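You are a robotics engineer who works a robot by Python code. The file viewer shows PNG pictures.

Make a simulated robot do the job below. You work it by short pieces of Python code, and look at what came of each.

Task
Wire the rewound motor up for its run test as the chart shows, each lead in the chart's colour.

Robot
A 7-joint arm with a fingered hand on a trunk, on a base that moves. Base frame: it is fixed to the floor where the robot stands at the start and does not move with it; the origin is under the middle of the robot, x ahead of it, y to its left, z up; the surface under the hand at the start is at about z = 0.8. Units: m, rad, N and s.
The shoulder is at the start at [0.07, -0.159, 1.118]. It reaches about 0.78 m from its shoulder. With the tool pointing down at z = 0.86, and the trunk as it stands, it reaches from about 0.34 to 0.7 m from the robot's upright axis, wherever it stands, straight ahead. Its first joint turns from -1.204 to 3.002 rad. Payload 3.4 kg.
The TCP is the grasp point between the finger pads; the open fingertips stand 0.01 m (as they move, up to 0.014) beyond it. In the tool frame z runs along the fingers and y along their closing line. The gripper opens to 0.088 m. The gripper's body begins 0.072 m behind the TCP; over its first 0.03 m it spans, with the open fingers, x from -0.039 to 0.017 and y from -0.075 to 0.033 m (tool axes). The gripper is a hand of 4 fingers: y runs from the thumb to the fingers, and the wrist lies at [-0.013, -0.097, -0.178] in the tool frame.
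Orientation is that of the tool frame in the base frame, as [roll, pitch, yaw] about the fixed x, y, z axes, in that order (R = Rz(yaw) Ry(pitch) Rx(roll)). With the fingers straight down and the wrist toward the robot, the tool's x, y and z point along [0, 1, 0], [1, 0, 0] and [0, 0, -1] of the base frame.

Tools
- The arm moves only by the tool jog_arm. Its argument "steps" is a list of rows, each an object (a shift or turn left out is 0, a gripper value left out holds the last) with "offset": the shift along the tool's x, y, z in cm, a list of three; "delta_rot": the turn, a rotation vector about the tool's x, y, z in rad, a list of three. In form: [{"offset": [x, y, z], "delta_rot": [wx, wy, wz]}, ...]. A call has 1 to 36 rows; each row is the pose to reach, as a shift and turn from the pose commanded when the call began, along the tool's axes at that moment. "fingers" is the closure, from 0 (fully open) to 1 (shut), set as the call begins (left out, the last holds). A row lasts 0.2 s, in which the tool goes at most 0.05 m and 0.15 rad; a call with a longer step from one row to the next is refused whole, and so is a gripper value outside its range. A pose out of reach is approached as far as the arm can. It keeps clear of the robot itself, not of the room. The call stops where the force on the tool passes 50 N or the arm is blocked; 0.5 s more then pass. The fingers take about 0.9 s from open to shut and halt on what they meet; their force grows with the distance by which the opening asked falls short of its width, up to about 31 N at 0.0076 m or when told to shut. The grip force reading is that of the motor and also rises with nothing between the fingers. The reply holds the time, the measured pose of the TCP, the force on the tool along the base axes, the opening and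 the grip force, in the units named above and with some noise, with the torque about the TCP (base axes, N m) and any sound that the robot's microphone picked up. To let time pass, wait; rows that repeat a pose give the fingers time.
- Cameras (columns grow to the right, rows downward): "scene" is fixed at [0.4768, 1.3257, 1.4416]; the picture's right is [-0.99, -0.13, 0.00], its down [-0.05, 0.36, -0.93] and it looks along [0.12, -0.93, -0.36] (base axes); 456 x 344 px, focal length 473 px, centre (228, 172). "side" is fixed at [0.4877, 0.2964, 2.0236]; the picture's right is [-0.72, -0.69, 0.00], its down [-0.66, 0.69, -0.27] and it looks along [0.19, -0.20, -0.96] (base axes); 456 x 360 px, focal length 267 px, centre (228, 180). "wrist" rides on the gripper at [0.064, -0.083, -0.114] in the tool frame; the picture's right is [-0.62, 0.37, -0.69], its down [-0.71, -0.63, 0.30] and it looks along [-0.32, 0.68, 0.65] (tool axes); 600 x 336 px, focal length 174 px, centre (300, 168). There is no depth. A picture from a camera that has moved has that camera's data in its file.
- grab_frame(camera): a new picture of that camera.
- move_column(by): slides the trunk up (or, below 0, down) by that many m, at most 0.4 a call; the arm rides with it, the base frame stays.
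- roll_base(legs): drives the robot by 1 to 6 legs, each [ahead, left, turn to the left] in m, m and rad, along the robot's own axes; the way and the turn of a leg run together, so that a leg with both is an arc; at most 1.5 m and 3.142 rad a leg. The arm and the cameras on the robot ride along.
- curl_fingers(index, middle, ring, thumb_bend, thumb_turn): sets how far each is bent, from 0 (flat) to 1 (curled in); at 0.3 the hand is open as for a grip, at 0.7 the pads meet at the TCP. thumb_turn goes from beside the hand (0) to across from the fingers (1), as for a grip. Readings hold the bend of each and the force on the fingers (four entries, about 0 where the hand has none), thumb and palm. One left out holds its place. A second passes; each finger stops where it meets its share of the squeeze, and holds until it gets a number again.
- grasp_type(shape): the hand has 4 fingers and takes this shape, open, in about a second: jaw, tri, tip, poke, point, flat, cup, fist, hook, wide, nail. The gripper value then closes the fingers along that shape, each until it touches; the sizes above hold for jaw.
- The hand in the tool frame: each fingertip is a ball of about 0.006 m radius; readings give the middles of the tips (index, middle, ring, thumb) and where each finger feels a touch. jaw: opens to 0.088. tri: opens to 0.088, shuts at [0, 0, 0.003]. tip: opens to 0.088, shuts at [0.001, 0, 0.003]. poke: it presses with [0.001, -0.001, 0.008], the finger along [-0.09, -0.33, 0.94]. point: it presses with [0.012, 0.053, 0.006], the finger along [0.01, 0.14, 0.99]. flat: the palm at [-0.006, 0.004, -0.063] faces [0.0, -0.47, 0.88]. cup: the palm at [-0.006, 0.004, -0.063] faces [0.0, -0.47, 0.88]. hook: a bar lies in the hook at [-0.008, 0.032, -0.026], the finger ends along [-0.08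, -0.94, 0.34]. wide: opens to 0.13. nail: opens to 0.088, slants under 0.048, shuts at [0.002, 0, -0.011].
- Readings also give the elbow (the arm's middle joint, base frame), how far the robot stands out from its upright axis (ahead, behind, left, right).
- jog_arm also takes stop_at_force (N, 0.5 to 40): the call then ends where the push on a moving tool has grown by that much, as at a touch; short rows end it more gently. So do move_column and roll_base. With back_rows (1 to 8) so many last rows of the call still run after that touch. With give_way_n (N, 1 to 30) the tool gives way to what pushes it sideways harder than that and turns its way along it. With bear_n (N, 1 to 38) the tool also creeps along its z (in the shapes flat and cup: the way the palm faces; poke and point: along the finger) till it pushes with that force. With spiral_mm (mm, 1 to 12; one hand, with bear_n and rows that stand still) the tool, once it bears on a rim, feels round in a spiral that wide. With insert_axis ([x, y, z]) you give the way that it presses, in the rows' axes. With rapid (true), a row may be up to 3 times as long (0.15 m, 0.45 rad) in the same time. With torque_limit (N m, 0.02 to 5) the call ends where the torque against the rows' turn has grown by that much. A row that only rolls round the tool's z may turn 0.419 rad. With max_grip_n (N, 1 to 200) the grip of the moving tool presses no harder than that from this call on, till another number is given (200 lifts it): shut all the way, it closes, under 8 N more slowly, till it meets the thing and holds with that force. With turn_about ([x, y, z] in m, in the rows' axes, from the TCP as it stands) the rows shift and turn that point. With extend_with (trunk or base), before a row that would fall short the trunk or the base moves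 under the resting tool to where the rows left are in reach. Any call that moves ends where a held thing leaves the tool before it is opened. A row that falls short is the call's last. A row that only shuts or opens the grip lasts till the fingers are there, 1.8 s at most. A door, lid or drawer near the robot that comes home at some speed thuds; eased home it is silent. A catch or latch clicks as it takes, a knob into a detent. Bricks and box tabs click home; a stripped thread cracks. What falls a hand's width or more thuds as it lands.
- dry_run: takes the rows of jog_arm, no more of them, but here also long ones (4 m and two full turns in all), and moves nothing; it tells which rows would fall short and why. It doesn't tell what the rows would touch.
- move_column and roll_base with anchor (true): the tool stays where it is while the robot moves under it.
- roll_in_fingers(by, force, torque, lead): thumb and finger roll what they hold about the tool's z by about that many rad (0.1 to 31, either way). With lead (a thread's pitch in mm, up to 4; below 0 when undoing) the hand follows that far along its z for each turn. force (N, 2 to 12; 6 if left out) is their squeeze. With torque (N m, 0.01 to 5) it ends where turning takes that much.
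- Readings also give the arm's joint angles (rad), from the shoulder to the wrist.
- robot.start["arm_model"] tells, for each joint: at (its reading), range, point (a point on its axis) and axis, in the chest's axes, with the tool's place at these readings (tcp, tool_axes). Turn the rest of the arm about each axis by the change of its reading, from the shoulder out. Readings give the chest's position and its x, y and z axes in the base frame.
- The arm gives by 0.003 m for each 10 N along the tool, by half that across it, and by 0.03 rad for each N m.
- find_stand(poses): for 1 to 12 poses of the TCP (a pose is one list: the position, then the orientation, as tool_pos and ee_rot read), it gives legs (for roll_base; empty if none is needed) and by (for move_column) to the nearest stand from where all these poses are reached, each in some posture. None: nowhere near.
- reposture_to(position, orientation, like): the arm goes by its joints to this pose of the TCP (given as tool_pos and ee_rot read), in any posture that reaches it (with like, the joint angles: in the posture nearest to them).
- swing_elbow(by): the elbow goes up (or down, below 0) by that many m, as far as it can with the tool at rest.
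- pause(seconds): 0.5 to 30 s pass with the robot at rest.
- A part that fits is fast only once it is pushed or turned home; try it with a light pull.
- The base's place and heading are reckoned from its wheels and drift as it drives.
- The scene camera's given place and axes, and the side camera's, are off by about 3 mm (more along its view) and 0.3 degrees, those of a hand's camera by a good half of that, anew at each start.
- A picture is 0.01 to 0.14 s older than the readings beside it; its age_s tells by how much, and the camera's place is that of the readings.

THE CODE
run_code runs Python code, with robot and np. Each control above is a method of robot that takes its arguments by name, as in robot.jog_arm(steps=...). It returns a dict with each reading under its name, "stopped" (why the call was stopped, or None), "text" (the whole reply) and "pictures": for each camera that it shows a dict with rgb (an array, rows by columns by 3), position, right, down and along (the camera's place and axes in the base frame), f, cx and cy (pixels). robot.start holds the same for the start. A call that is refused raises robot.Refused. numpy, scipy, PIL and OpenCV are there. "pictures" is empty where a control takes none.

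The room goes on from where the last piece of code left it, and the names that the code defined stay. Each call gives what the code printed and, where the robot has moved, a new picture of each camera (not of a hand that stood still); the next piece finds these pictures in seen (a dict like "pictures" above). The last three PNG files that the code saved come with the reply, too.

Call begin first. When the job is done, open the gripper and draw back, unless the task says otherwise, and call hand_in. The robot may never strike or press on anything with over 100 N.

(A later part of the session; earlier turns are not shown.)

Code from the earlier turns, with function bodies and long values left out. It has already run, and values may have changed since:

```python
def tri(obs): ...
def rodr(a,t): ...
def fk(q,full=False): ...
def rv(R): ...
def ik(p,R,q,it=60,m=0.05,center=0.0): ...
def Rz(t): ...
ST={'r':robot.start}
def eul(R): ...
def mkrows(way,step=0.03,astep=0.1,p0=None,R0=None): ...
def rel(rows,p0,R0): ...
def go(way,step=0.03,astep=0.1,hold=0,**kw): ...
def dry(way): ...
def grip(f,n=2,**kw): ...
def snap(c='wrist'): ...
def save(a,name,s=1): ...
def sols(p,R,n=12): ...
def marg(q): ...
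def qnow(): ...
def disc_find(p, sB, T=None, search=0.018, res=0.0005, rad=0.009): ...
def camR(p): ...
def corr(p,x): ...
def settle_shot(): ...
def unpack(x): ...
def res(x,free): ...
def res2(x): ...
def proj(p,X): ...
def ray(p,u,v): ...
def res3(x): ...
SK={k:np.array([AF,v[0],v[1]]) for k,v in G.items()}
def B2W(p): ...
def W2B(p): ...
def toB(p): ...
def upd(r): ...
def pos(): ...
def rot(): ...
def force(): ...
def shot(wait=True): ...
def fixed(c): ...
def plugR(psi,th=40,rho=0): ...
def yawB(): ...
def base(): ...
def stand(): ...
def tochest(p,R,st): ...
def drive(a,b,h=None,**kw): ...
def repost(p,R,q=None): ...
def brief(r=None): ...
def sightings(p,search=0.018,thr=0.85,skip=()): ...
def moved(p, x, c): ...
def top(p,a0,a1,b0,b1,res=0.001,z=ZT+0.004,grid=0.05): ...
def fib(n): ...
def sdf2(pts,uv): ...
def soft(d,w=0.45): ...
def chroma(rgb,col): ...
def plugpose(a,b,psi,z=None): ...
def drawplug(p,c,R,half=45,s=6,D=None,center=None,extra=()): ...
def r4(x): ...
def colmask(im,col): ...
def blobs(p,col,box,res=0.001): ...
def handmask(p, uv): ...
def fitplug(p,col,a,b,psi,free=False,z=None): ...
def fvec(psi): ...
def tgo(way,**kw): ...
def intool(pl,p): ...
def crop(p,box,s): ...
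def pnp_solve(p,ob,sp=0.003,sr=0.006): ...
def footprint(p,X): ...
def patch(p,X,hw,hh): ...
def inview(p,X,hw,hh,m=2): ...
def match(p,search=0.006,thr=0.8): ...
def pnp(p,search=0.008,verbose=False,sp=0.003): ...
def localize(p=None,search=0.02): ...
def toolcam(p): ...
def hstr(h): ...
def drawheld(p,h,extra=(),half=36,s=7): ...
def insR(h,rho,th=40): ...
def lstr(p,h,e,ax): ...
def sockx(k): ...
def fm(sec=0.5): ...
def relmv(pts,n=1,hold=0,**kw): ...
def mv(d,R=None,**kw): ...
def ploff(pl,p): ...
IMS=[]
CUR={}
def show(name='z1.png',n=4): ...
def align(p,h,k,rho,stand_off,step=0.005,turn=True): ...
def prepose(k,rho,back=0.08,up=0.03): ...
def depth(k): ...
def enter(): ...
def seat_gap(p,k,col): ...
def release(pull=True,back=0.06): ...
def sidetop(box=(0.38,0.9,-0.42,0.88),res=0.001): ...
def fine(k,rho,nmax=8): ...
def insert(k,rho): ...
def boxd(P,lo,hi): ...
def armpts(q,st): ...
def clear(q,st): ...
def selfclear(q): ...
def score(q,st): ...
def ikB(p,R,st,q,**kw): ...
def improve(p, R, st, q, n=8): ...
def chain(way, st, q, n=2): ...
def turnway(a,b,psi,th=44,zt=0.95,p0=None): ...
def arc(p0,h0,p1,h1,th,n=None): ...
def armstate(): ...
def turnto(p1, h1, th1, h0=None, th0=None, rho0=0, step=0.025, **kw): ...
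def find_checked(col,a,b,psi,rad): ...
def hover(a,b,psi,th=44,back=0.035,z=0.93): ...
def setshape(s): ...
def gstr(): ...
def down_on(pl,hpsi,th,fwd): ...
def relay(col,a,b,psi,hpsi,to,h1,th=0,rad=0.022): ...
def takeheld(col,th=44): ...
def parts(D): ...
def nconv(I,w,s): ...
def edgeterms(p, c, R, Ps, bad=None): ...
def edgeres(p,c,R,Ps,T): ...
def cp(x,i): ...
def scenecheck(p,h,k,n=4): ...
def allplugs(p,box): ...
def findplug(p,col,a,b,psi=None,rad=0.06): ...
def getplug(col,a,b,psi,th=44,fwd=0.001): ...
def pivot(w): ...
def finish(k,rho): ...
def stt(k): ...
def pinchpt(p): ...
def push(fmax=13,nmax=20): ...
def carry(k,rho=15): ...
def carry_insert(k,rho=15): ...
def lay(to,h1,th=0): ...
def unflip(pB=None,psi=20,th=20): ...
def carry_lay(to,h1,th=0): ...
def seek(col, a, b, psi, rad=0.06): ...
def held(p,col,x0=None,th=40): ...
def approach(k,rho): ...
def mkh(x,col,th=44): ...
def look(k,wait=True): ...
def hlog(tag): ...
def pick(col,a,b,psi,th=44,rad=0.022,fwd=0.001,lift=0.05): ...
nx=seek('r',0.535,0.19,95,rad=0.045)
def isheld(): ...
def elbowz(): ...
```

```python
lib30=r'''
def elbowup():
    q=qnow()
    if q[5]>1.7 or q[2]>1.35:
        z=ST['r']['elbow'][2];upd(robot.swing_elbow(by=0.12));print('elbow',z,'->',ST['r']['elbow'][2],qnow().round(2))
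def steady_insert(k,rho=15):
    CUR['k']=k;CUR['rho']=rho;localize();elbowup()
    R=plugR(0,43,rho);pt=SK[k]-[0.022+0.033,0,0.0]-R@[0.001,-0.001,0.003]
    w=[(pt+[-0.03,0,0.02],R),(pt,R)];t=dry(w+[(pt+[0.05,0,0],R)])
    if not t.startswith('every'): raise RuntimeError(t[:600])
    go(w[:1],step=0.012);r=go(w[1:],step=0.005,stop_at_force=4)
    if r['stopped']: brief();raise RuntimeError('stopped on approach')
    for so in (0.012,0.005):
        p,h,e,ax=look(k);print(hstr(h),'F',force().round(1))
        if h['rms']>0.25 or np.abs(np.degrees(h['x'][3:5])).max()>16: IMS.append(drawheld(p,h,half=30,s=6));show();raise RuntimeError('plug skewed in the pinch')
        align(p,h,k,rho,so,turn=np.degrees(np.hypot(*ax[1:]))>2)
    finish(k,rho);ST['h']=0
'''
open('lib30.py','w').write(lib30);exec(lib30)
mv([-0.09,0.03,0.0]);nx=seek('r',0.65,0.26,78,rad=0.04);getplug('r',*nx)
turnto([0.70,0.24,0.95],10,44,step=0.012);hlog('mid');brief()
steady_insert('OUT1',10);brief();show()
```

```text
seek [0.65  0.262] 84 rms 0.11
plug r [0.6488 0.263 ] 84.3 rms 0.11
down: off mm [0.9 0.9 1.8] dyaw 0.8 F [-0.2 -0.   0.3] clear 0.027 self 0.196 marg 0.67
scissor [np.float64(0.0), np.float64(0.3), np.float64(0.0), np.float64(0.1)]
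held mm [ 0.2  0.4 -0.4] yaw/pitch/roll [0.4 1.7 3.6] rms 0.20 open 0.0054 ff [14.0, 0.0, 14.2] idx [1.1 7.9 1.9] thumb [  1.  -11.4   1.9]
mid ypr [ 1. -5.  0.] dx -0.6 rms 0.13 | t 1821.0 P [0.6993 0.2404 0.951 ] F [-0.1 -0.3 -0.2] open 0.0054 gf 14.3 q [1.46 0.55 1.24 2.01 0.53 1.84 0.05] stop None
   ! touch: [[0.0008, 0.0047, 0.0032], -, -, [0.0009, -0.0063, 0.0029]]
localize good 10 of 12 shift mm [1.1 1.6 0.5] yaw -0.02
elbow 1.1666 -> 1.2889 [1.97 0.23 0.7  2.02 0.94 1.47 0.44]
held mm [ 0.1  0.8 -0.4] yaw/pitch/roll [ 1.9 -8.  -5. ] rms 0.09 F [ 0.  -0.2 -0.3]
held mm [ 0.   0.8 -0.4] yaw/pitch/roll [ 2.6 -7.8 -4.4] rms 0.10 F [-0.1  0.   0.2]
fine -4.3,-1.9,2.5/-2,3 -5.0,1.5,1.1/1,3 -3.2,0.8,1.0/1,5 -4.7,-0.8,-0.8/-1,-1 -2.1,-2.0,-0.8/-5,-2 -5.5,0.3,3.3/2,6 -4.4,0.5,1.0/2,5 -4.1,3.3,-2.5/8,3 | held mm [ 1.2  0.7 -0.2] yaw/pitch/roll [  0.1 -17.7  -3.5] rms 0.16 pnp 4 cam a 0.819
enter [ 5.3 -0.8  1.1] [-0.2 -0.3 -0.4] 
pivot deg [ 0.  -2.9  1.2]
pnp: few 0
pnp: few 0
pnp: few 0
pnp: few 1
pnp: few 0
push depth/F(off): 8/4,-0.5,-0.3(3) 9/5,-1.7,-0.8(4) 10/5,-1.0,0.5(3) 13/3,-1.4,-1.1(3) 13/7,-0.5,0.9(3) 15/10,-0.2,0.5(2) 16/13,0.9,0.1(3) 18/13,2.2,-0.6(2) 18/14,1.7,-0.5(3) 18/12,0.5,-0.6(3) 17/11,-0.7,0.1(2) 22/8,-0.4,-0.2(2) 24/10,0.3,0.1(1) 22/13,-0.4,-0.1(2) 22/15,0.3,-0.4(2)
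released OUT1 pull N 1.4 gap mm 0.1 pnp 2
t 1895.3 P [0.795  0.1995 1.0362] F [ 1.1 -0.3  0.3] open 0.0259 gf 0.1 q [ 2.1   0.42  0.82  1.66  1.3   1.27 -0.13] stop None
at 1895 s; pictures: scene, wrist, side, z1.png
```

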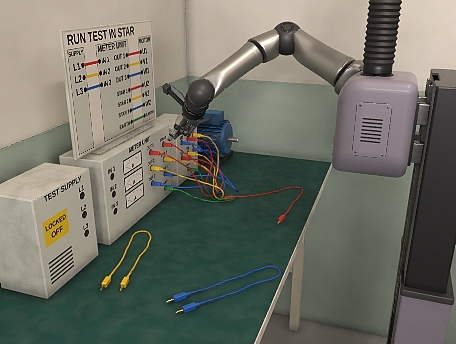

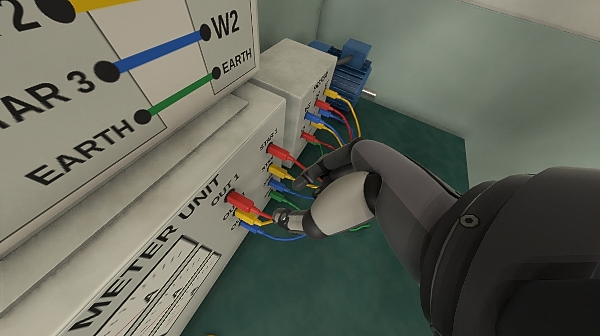

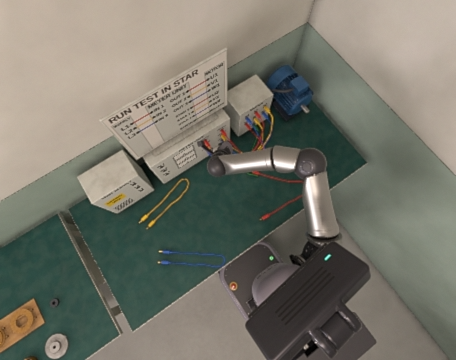

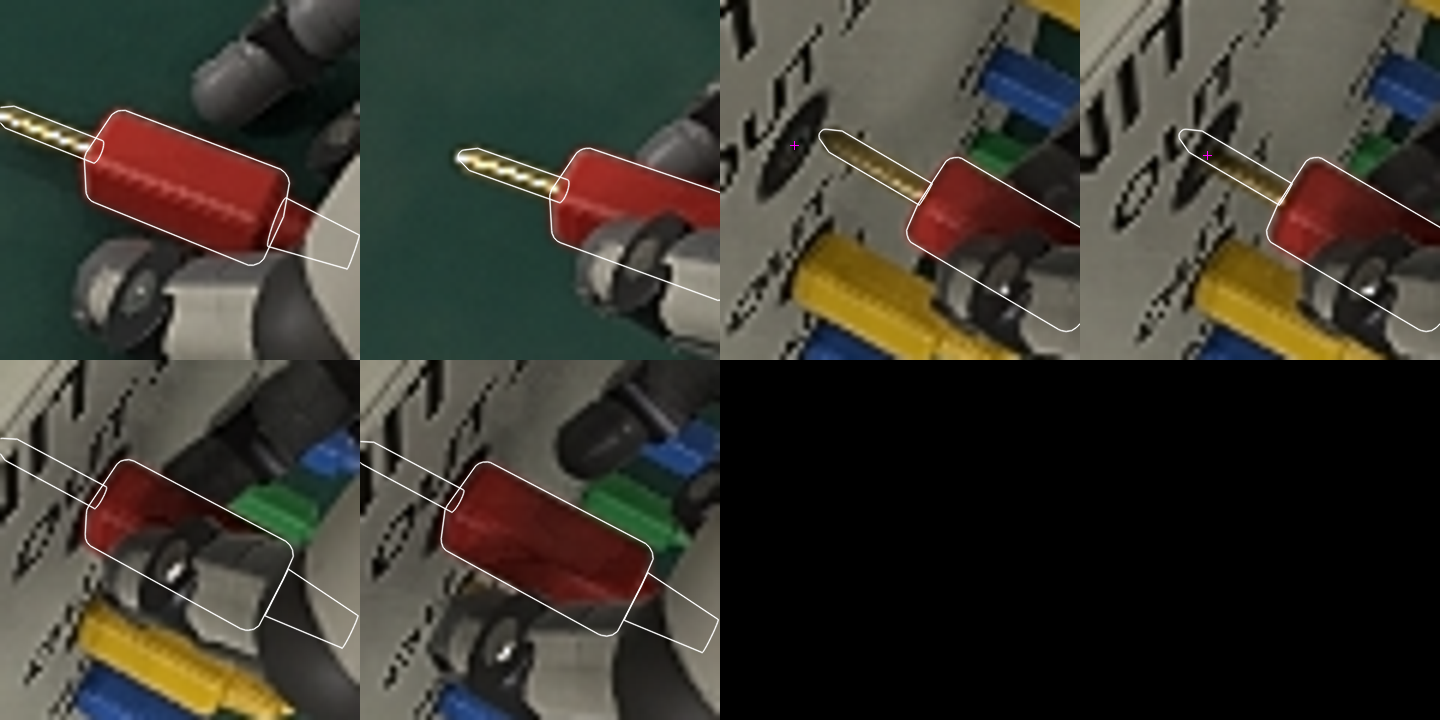

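```python
mv([-0.10,0.02,0.0]);turnto([0.66,0.25,1.0],10,44);drive(0.16,0.68);localize();elbowup()
nx=seek('b',0.592,0.612,50,rad=0.025);getplug('b',*nx)
turnto([0.70,0.45,0.91],0,44,step=0.015)
steady_insert('IN3',15);brief();show()
```

```text
base [0.164 0.687 0.005] None
localize good 22 of 22 shift mm [ 0.2 -7.1  0.5] yaw -0.15
Traceback (most recent call last):
  File "code101", line 3, in <module>
    nx=seek('b',0.592,0.612,50,rad=0.025);getplug('b',*nx)
RuntimeError: would fall short: row 3 (row 3: joint 4 at its end (1 is at the shoulder); short by 0.038 m and 0.244 rad; the last pose is in reach with the trunk moved by -0.35 m; with extend_with the robot looks for a place from which the rows are in reach)
fingertips at the last pose, as now bent (base frame): [[0.667, 0.433, 0.928], [0.626, 0.428, 0.954], [0.612, 0.421, 0.949], [0.643, 0.462, 0.929]]
at 1901 s; pictures: scene, wrist, side
```

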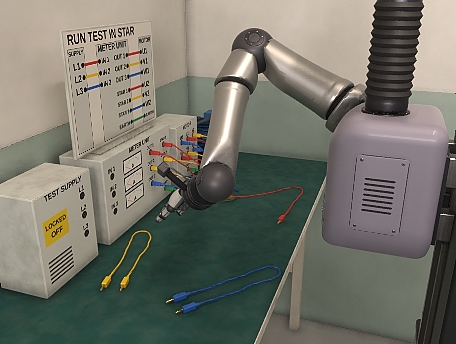

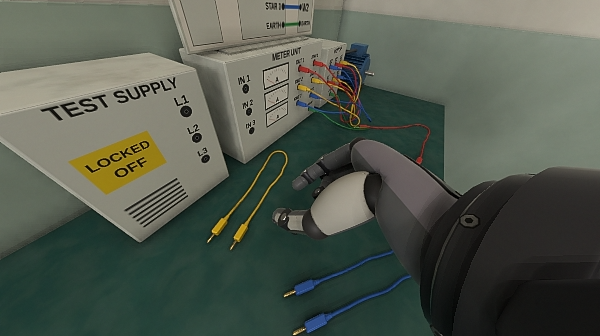

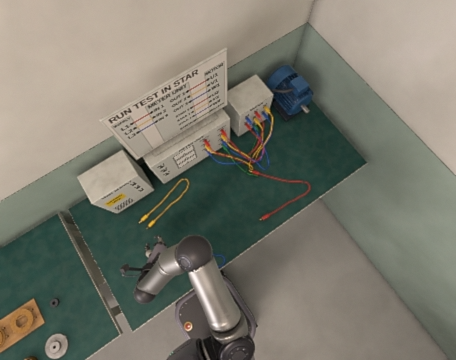

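```python
def standfor(a,b,psi,th=44):
    w=np.array([a,b,0])+plugR(psi,th,0)@[-0.013,-0.097,-0.178]
    sa=min(0.2,w[0]-0.07-0.33);sb=float(np.clip(w[1]+0.157+0.03,0.25,0.72))
    if np.hypot(*(base()[:2]-[sa,sb]))>0.05: drive(sa,sb);localize()
standfor(0.57,0.62,50)
nx=seek('b',0.592,0.612,50,rad=0.025);getplug('b',*nx)
turnto([0.60,0.55,0.91],0,44,step=0.015);drive(0.19,0.66);localize()
turnto([0.72,0.44,0.91],0,44,step=0.015)
steady_insert('IN3',15);brief();show()
```

```text
base [ 0.002  0.721 -0.087] None
localize good 24 of 24 shift mm [ 2.6 -0.2 -0.4] yaw -0.12
seek [0.593 0.612] 51 rms 0.08
plug b [0.5925 0.6128] 51.4 rms 0.08
down: off mm [ 0.3 -0.6  2.2] dyaw 0.2 F [ 0.2 -0.3  0.3] clear 0.028 self 0.190 marg 0.81
scissor [np.float64(0.6), np.float64(0.1), np.float64(2.3), np.float64(0.3)]
held mm [ 0.6 -0.1  1.2] yaw/pitch/roll [ 0.6  0.7 -1.6] rms 0.16 open 0.0059 ff [13.0, 0.0, 12.9] idx [2.  9.2 4. ] thumb [ 1.7 -9.9  2.4]
base [ 0.191  0.661 -0.67 ] None
localize good 17 of 17 shift mm [-6.1  0.5  1.6] yaw 0.06
localize good 15 of 16 shift mm [ 0.8 -0.5  0.1] yaw 0.03
held mm [-0.1  0.6  0.8] yaw/pitch/roll [-1.6 -2.8 -1.4] rms 0.11 F [-0.6 -0.1  0.2]
held mm [-0.6  0.6  0.6] yaw/pitch/roll [ 0.1 -2.  -0.9] rms 0.10 F [ 0.1 -0.3  0.2]
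fine -5.3,0.2,-0.1/2,0 -2.9,-0.0,-0.4/2,-1 -2.9,-0.1,-0.5/2,-1 | held mm [-0.7  0.6  0.4] yaw/pitch/roll [-0.4 -1.5 -1. ] rms 0.12 pnp 8 cam a 0.799
enter [ 4.4 -0.2  0.2] [ 0.   0.  -0.1] 
push depth/F(off): 6/2,0.1,0.4(2) 6/3,-0.2,-0.1(3) 10/2,-0.7,0.2(2) 12/5,-0.2,-0.6(2) 13/9,-0.1,-0.2(2) 14/9,-0.3,-0.1(2) 15/13,0.8,0.7(2) 15/14,0.8,0.1(2) 18/9,-0.0,1.8(2) 19/9,-0.7,0.1(2) 20/13,0.4,1.3(2) 20/14,0.3,0.0(2)
released IN3 pull N 2.2 gap mm -0.1 pnp 5
t 1975.1 P [0.7903 0.4078 0.9312] F [0.3 0.6 0.2] open 0.0266 gf 0.0 q [2.   0.6  0.51 1.66 0.96 0.89 0.14] stop None
at 1975 s; pictures: scene, wrist, side, z1.png
```

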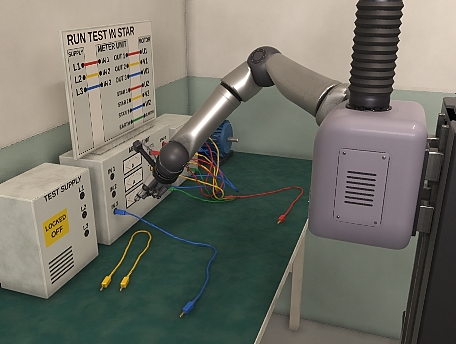

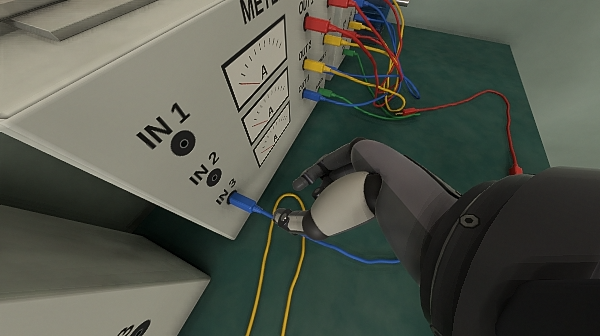

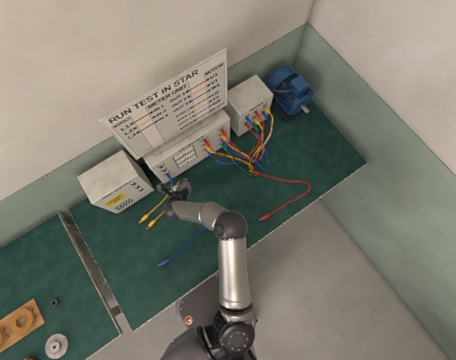

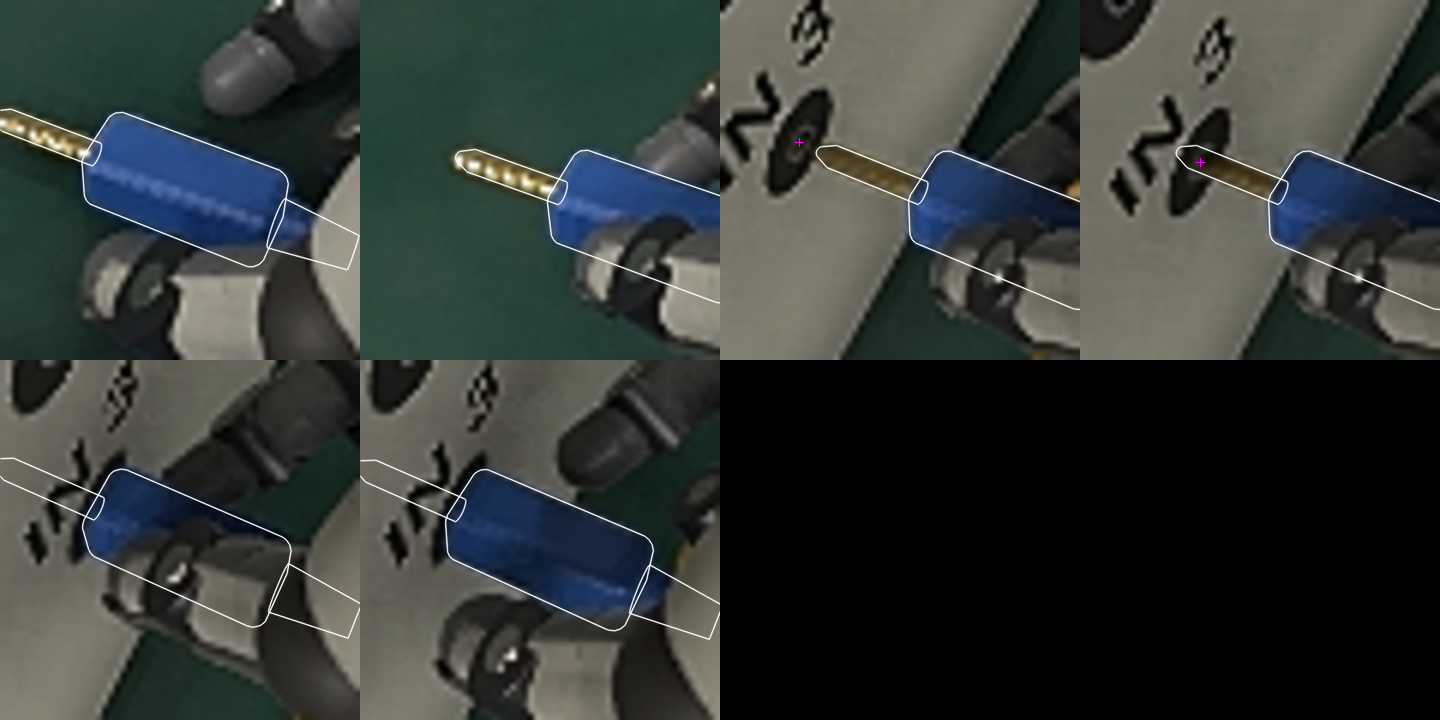

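```python
mv([-0.08,0.03,0.03]);standfor(0.54,0.62,70)
nx=seek('b',0.552,0.645,70,rad=0.04);getplug('b',*nx)
turnto([0.58,0.60,0.91],0,44,step=0.015);drive(0.19,0.72);localize()
turnto([0.73,0.56,0.91],0,44,step=0.015)
steady_insert('L3',15);brief();show()
```

```text
base [-0.004  0.711 -0.574] None
localize good 16 of 18 shift mm [ 2.5 -2.7 -0.4] yaw 0.14
seek [0.559 0.639] 83 rms 0.09
plug b [0.558  0.6399] 83.9 rms 0.09
down: off mm [1.4 0.5 1.2] dyaw -0.3 F [ 0.1  0.  -0.1] clear 0.027 self 0.204 marg 1.06
scissor [np.float64(0.6), np.float64(-1.0), np.float64(1.2), np.float64(1.9)]
held mm [0.  0.3 0.2] yaw/pitch/roll [ 3.2  0.9 -2.8] rms 0.19 open 0.0064 ff [14.0, 0.1, 14.1] idx [2.1 7.6 2.4] thumb [  0.9 -11.5   2. ]
base [ 0.188  0.723 -0.437] None
localize good 14 of 14 shift mm [-1.5 -1.1  0.9] yaw -0.5
localize good 18 of 18 shift mm [-0.5  1.2  0.4] yaw 0.13
held mm [-1.   0.6  0.5] yaw/pitch/roll [ 4.  -2.1 -2.1] rms 0.11 F [-0.1 -0.1 -0.1]
held mm [-0.9  0.5  0.5] yaw/pitch/roll [ 4.  -2.2 -1.7] rms 0.11 F [ 0.3 -0.4  0.3]
fine -4.7,0.9,-0.7/0,-2 -3.5,0.2,0.1/-0,-2 -3.5,0.2,-0.0/-0,-2 | held mm [-1.   0.6  0.7] yaw/pitch/roll [ 3.3  0.  -1.4] rms 0.12 pnp 9 cam a 0.805
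enter [5.5 0.2 0.7] [-1.6 -0.7 -0.8] 
push depth/F(off): 8/3,0.0,0.1(2) 9/6,-0.5,0.5(3) 13/6,1.5,0.4(3) 14/10,0.4,-0.6(2) 15/10,-0.3,0.5(3) 19/9,0.5,-1.2(1) 20/12,0.9,0.3(2) 20/11,-0.5,-0.5(2) 20/12,-0.1,-0.7(1)
released L3 pull N 2.6 gap mm -0.3 pnp 5
t 2051.0 P [0.7896 0.5408 0.9319] F [0.4 0.1 0.2] open 0.0276 gf 0.0 q [1.83 0.54 0.8  1.62 1.   1.18 0.16] stop None
at 2051 s; pictures: scene, wrist, side, z1.png
```

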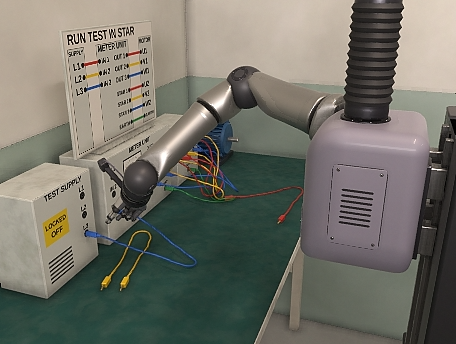

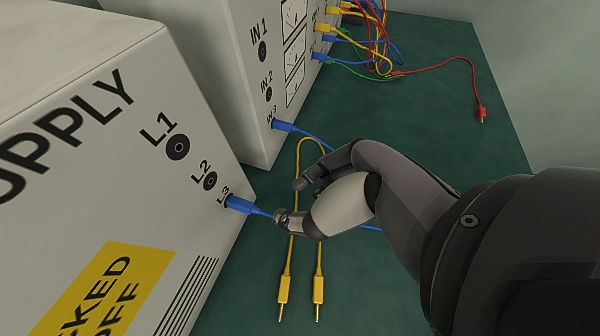

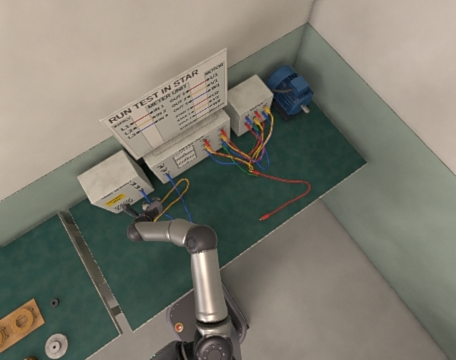

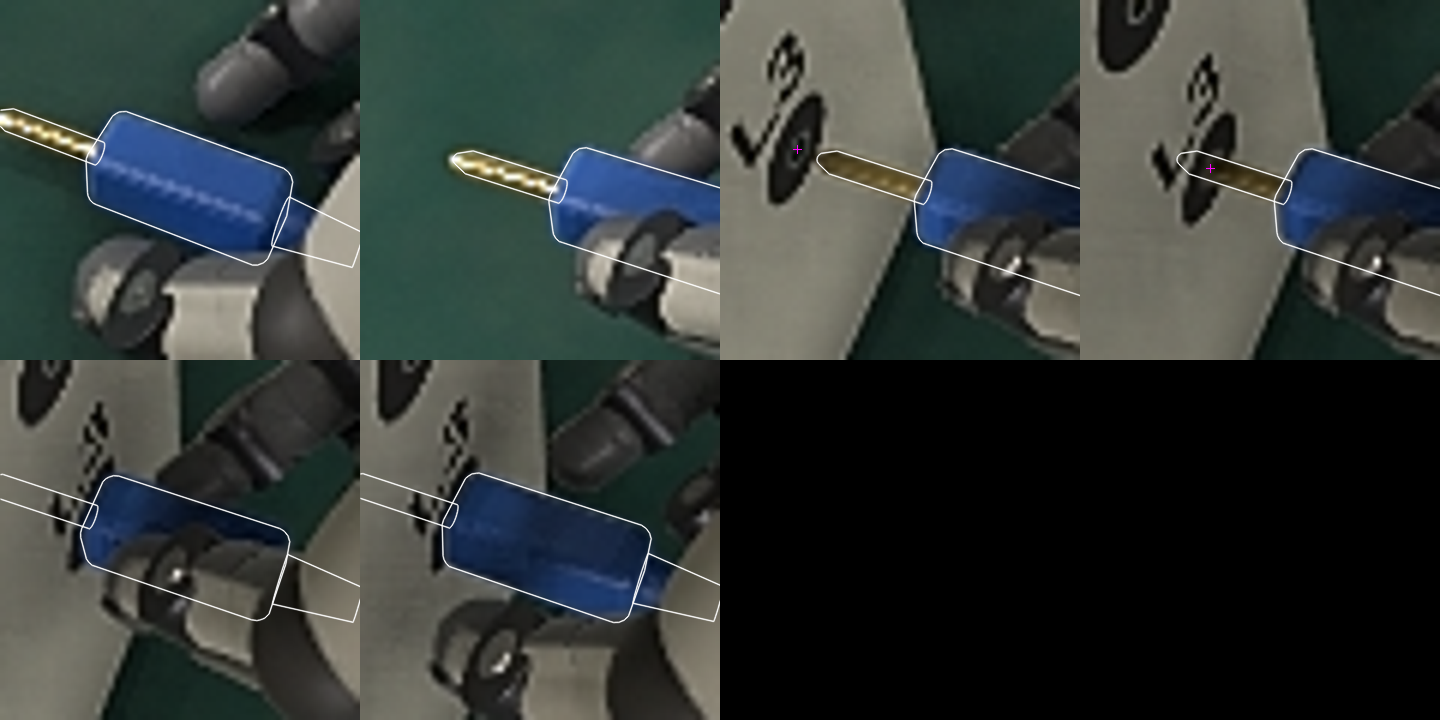

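```python
import os
import re,glob
def src(name):
    best=None
    for i in range(1,40):
        f=f'lib{i}.py'
        if not os.path.exists(f): continue
        t=open(f).read()
        m=re.search(r'^def '+name+r'\(.*?(?=^\S|\Z)',t,re.S|re.M)
        m=None
        L=t.split('\n')
        for j,l in enumerate(L):
            if l.startswith('def '+name+'('):
                k=j+1
                while k<len(L) and (L[k].startswith(' ') or L[k]==''): k+=1
                best=(f,'\n'.join(L[j:k]))
    return best
for n in ['seek','getplug','steady_insert','turnto','mv','relmv','drive','brief','show','relay','top','fixed','shot','finish','align','allplugs']:
    s=src(n)
    print('#',n,s[0] if s else None);print(s[1] if s else '')
```

```text
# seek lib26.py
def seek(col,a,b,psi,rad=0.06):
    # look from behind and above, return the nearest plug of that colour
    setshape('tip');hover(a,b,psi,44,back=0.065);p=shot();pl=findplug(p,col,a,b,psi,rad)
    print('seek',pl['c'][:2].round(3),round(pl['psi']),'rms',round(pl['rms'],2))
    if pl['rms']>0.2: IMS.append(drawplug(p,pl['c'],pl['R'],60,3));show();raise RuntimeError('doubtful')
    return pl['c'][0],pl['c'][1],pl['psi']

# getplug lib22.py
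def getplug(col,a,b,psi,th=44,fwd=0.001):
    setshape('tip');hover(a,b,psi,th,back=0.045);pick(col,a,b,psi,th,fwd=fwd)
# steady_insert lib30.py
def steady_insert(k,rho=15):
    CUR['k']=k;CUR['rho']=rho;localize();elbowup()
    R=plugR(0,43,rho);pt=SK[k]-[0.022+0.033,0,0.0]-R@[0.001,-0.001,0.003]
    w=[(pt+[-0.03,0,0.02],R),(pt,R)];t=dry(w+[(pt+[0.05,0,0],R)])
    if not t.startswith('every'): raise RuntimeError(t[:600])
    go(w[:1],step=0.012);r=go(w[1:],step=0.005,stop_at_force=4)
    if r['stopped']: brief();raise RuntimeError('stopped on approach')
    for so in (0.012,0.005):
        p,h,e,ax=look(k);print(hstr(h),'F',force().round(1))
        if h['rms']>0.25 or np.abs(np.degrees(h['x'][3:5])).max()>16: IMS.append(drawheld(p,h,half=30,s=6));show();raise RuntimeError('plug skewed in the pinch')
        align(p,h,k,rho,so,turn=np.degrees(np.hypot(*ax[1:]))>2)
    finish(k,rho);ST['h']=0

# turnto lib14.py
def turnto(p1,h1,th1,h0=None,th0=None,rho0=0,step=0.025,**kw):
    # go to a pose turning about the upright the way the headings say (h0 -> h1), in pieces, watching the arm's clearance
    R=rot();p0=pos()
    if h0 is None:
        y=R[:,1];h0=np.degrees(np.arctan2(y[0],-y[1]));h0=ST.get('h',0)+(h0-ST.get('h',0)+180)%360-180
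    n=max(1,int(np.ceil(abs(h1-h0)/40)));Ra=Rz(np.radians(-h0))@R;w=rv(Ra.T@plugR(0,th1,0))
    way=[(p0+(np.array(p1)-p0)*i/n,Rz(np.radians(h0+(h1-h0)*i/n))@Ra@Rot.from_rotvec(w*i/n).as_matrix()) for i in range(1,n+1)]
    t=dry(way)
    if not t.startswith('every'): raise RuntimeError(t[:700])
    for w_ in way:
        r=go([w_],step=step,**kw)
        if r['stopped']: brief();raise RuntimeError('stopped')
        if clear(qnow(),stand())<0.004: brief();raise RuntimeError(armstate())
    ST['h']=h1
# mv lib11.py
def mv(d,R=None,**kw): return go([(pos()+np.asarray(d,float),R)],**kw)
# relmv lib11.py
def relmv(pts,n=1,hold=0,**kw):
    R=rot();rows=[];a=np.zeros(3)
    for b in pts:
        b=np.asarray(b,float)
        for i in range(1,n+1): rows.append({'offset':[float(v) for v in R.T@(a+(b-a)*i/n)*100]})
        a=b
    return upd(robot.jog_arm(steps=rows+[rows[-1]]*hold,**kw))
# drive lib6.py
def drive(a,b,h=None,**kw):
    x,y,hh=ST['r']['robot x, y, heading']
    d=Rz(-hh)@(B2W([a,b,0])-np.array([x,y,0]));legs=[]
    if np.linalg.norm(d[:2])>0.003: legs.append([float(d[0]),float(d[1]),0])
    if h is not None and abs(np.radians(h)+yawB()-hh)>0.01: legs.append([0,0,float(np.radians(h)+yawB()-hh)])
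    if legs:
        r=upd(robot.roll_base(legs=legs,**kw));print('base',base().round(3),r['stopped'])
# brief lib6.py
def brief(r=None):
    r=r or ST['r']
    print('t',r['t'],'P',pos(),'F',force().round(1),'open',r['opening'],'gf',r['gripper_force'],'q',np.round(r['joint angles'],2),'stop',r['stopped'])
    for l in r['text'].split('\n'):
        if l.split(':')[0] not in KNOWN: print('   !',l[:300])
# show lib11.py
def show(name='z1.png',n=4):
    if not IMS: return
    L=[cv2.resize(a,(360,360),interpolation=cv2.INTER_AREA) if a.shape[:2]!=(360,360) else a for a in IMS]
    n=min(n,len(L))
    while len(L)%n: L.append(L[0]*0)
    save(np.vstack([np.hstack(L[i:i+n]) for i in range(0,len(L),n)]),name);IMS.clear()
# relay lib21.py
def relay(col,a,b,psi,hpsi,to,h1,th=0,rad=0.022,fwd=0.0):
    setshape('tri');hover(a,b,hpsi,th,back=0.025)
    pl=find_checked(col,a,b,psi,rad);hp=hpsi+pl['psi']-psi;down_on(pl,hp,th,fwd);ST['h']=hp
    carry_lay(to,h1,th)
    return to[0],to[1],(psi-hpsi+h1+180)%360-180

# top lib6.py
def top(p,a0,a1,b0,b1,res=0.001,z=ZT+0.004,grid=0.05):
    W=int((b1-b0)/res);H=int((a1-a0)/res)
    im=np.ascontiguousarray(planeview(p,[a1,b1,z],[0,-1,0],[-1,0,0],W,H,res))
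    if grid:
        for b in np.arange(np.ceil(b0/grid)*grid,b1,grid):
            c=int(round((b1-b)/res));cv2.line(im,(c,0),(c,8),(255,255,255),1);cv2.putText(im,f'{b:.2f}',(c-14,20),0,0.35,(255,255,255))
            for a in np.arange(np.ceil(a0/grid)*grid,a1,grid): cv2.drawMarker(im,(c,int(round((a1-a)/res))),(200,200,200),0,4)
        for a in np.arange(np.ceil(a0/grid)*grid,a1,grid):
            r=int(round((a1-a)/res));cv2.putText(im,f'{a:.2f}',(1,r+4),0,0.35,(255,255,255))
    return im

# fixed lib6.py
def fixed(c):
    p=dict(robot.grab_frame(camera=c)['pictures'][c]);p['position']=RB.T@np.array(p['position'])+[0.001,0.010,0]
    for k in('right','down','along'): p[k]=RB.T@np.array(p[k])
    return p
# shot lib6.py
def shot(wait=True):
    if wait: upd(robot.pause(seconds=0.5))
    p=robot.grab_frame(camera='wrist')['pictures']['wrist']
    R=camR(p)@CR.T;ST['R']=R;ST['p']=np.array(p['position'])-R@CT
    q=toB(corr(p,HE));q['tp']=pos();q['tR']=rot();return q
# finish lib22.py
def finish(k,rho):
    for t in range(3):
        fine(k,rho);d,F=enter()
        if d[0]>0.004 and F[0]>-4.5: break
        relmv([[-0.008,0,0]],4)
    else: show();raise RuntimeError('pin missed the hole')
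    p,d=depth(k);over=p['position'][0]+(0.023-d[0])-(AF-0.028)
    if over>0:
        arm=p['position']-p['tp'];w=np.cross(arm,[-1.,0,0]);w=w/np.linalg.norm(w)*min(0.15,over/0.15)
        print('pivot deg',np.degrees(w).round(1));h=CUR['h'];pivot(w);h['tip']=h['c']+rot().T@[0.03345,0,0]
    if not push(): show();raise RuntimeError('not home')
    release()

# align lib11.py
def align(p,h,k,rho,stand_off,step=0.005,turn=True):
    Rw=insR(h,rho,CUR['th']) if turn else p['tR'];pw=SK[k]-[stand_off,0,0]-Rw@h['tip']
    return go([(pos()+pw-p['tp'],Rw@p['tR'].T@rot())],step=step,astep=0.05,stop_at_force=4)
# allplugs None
at 2051 s; pictures: none, as the robot has not moved
```

```python
for n in ['hover','pick','down_on','findplug','release','push','carry_lay','localize']:
    s=src(n)
    print('#',n,s[0] if s else None);print(s[1] if s else '')
mv([-0.10,0.05,0.04]);brief()
p=shot()
save(top(p,0.55,0.87,0.3,0.8,res=0.0007),'top.png')
s=fixed('side');save(top(s,0.35,0.9,-0.3,0.9,res=0.0012),'top_side.png')
save(crop(fixed('scene'),(0,60,456,344),3),'scene_big.png')
```

```text
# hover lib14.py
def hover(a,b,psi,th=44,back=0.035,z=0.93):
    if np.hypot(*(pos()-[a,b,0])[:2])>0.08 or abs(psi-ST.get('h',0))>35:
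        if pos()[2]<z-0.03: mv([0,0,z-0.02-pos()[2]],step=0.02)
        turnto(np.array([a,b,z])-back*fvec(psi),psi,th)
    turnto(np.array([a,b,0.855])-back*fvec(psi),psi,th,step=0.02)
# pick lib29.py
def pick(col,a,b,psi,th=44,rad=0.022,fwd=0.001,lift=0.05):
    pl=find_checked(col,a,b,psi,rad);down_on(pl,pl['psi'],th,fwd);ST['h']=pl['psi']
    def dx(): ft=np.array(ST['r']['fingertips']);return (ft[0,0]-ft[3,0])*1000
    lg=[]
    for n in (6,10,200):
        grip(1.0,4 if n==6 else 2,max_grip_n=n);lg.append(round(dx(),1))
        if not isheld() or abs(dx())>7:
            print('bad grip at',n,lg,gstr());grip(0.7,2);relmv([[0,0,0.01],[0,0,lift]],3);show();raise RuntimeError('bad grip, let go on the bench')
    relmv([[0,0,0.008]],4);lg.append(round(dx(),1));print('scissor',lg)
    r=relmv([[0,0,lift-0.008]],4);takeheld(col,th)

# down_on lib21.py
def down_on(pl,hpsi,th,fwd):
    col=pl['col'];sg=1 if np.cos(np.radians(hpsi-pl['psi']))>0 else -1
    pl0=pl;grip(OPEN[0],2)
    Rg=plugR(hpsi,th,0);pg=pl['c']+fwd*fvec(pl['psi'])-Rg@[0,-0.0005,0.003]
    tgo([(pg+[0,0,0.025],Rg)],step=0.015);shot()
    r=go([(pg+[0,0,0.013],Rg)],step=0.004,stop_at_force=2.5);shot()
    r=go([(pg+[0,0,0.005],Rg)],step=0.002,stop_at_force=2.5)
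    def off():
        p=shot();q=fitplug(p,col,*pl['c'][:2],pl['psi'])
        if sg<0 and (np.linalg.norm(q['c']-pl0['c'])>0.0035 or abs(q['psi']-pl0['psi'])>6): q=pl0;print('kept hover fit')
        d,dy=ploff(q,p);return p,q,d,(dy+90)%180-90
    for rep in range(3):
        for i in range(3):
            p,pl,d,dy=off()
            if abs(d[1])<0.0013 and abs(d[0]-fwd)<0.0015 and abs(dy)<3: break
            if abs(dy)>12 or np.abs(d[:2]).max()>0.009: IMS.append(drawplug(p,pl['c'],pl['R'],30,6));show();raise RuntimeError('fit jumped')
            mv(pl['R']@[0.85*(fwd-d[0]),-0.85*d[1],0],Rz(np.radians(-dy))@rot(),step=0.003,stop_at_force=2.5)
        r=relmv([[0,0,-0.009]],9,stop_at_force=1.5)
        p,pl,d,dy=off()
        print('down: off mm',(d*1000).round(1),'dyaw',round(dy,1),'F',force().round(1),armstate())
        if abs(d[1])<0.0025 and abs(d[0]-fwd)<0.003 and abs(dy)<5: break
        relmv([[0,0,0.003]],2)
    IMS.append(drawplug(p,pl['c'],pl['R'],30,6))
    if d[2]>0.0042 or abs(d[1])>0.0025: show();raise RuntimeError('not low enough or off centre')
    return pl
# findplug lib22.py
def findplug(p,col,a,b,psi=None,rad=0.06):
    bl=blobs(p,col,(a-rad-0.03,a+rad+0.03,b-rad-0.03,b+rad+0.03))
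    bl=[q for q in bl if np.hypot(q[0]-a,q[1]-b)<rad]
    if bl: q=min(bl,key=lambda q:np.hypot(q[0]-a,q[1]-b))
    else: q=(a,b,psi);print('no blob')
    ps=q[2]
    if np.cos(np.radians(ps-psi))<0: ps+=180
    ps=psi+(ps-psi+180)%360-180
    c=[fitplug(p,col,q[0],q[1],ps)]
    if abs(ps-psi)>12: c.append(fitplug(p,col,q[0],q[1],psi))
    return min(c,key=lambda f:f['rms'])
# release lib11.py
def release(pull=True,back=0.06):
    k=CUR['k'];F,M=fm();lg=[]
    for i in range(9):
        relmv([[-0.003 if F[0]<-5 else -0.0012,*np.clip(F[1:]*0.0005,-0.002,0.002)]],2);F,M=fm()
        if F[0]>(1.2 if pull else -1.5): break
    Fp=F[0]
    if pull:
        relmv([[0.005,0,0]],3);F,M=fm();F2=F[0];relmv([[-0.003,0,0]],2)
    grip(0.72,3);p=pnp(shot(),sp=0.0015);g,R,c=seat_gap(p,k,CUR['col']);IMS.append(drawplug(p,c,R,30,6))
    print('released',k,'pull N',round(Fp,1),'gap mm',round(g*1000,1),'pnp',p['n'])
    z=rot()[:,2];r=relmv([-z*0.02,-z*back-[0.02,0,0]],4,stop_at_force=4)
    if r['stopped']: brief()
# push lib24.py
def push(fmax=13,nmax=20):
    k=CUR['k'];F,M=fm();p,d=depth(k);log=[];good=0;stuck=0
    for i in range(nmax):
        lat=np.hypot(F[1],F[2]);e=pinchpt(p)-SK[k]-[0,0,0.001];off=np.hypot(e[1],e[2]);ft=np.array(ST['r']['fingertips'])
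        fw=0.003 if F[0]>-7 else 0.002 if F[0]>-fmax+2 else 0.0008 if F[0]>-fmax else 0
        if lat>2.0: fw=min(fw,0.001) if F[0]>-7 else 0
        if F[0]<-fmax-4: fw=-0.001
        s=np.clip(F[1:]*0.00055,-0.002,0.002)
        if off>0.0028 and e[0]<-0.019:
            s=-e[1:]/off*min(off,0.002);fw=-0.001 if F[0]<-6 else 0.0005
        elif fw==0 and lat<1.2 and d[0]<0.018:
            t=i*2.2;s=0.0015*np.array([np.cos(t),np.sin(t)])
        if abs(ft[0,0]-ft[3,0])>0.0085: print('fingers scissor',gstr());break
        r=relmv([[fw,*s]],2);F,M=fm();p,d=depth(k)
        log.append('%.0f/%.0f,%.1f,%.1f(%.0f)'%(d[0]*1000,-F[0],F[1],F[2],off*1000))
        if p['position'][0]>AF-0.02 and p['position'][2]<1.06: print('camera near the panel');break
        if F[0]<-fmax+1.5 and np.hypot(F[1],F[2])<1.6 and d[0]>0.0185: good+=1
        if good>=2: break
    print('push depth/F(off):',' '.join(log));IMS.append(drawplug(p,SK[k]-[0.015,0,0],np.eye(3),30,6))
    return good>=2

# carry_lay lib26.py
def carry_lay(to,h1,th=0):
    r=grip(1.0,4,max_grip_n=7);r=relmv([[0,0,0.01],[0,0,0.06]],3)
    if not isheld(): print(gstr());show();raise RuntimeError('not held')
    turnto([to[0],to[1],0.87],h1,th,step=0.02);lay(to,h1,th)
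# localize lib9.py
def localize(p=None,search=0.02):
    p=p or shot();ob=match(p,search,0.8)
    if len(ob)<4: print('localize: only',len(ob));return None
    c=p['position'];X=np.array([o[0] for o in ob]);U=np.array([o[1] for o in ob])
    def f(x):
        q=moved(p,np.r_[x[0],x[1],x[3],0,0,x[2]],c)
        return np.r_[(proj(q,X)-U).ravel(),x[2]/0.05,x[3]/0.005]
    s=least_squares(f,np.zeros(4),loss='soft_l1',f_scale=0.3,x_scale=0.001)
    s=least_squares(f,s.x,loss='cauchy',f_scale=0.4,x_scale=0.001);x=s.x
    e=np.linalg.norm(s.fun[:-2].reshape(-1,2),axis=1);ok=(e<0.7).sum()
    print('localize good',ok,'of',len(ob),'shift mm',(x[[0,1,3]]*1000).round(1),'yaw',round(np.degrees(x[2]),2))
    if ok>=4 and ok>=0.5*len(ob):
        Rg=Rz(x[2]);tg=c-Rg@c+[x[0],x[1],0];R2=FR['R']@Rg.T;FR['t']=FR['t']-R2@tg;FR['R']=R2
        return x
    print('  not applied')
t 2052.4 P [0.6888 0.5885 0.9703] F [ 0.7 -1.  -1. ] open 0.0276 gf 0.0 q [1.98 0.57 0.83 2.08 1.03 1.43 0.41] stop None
at 2053 s; pictures: scene, wrist, side, top.png, top_side.png, scene_big.png
```

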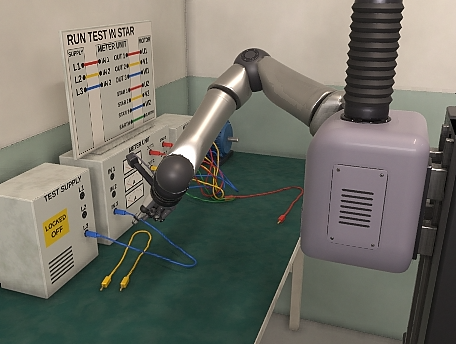

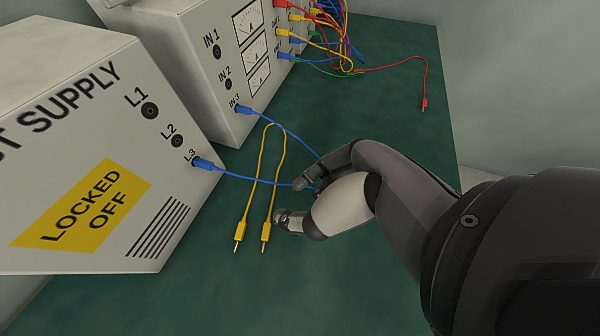

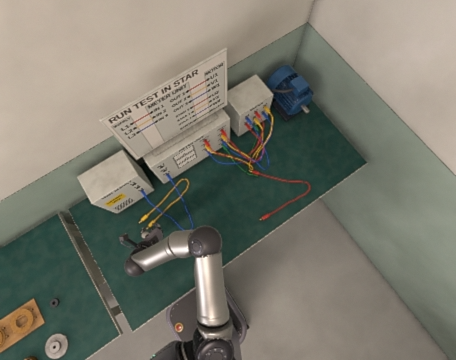

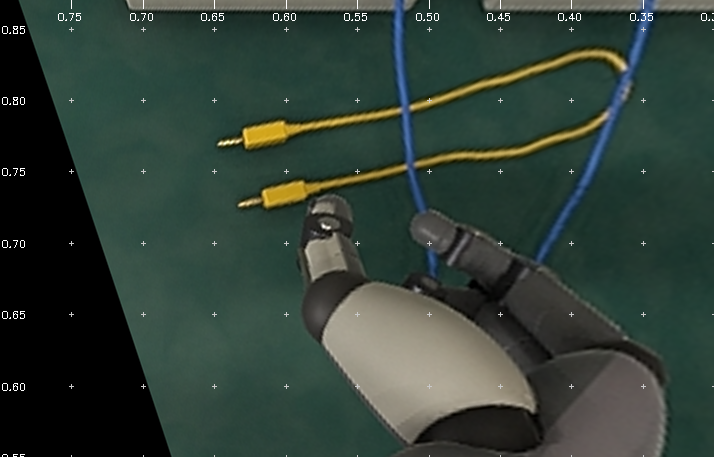

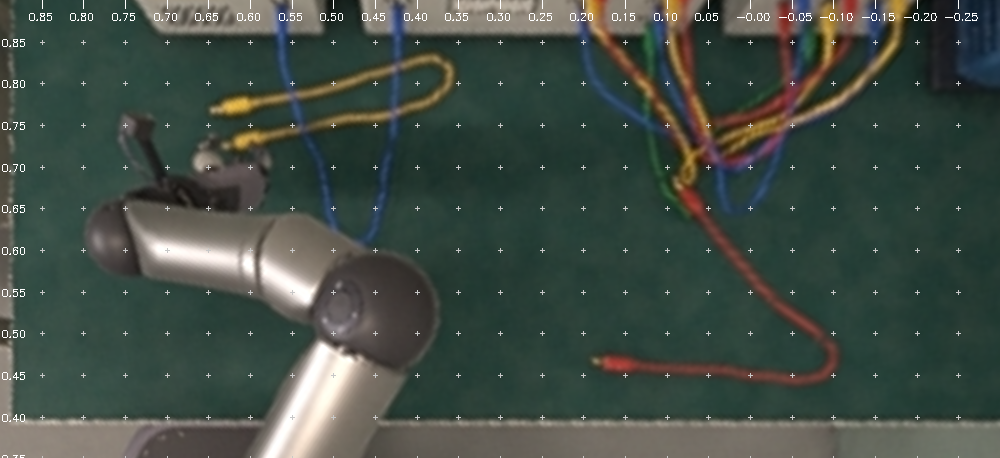

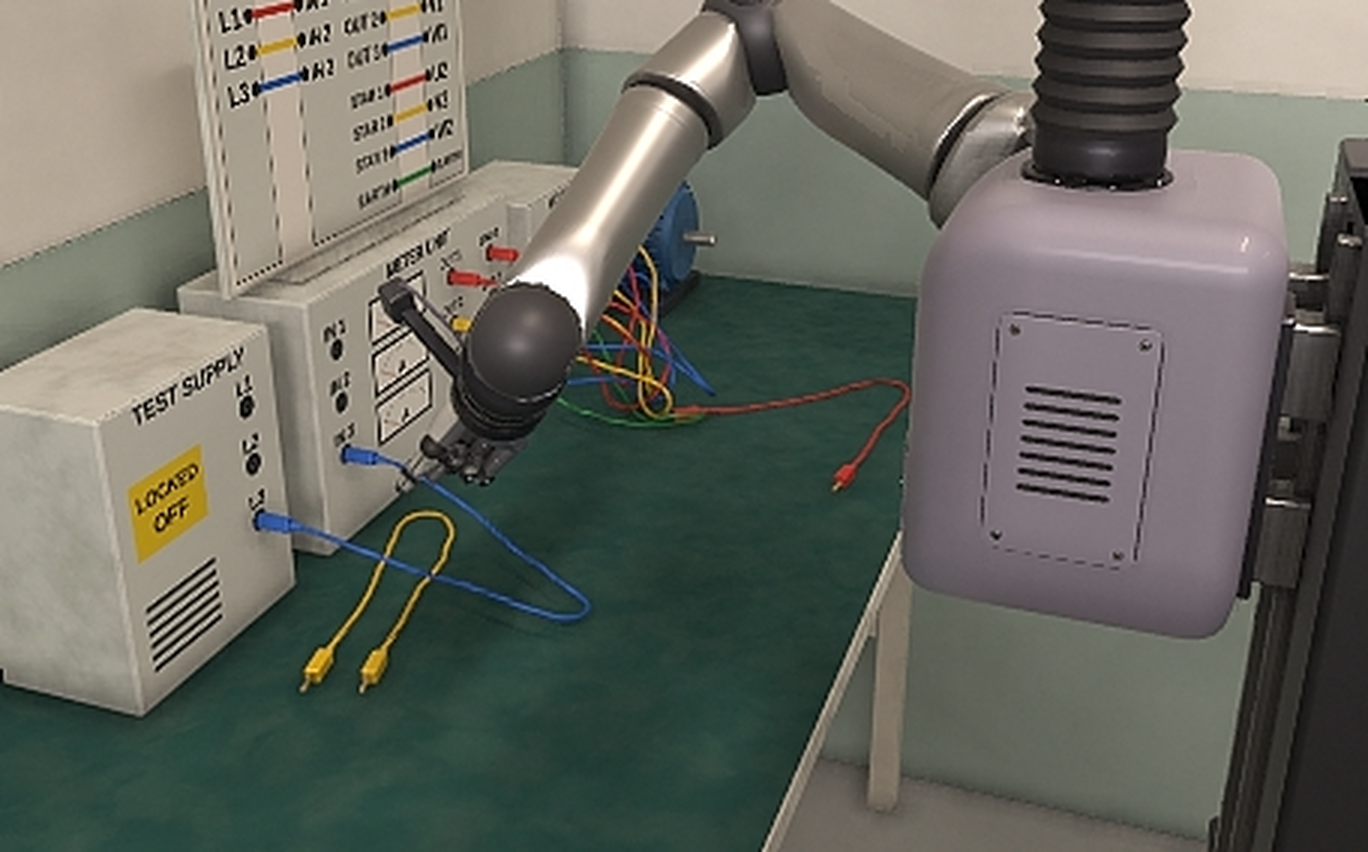

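```python
mv([-0.03,0.03,0.0]);drive(0.11,0.72);localize()
print(relay('y',0.734,0.602,101,101,(0.61,0.78),85));brief();show()
```

```text
base [ 0.106  0.716 -0.691] None
localize good 17 of 17 shift mm [ 0.3 -1.9 -0. ] yaw 0.15
plug y [0.7344 0.6016] 103.4 rms 0.12
down: off mm [-1.5 -1.2  1.2] dyaw 0.0 F [-0.1 -0.1 -0.1] clear 0.066 self 0.183 marg 0.72
laid z 0.809 stop True
(0.61, 0.78, 85)
t 2090.5 P [0.607  0.7787 0.8793] F [0.2 0.3 0.5] open 0.0271 gf 0.0 q [ 1.79  0.07  0.85  1.68  0.96  1.01 -1.11] stop None
at 2091 s; pictures: scene, wrist, side, z1.png
```

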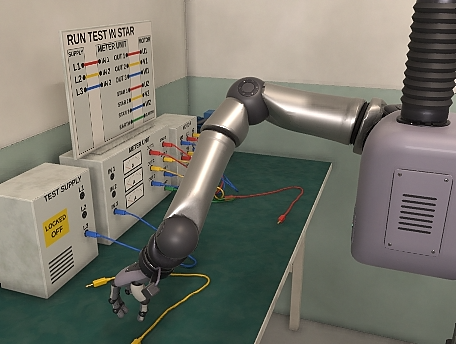

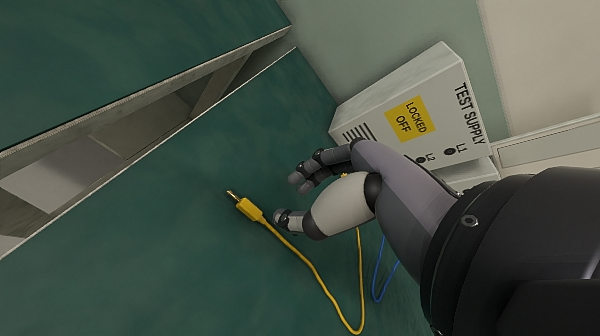

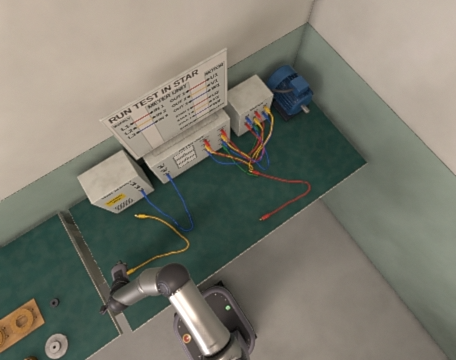

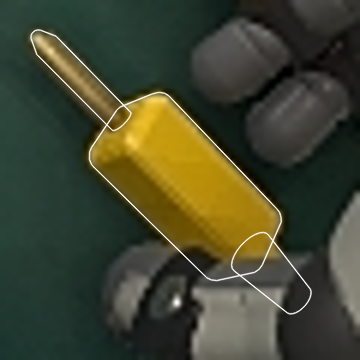

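```python
s=fixed('side');save(top(s,0.38,0.9,0.3,0.92,res=0.0008),'top_side.png')
s=fixed('scene');save(top(s,0.38,0.9,0.3,0.92,res=0.0008),'top_scene.png')
```

```text
at 2091 s; pictures: top_side.png, top_scene.png
```

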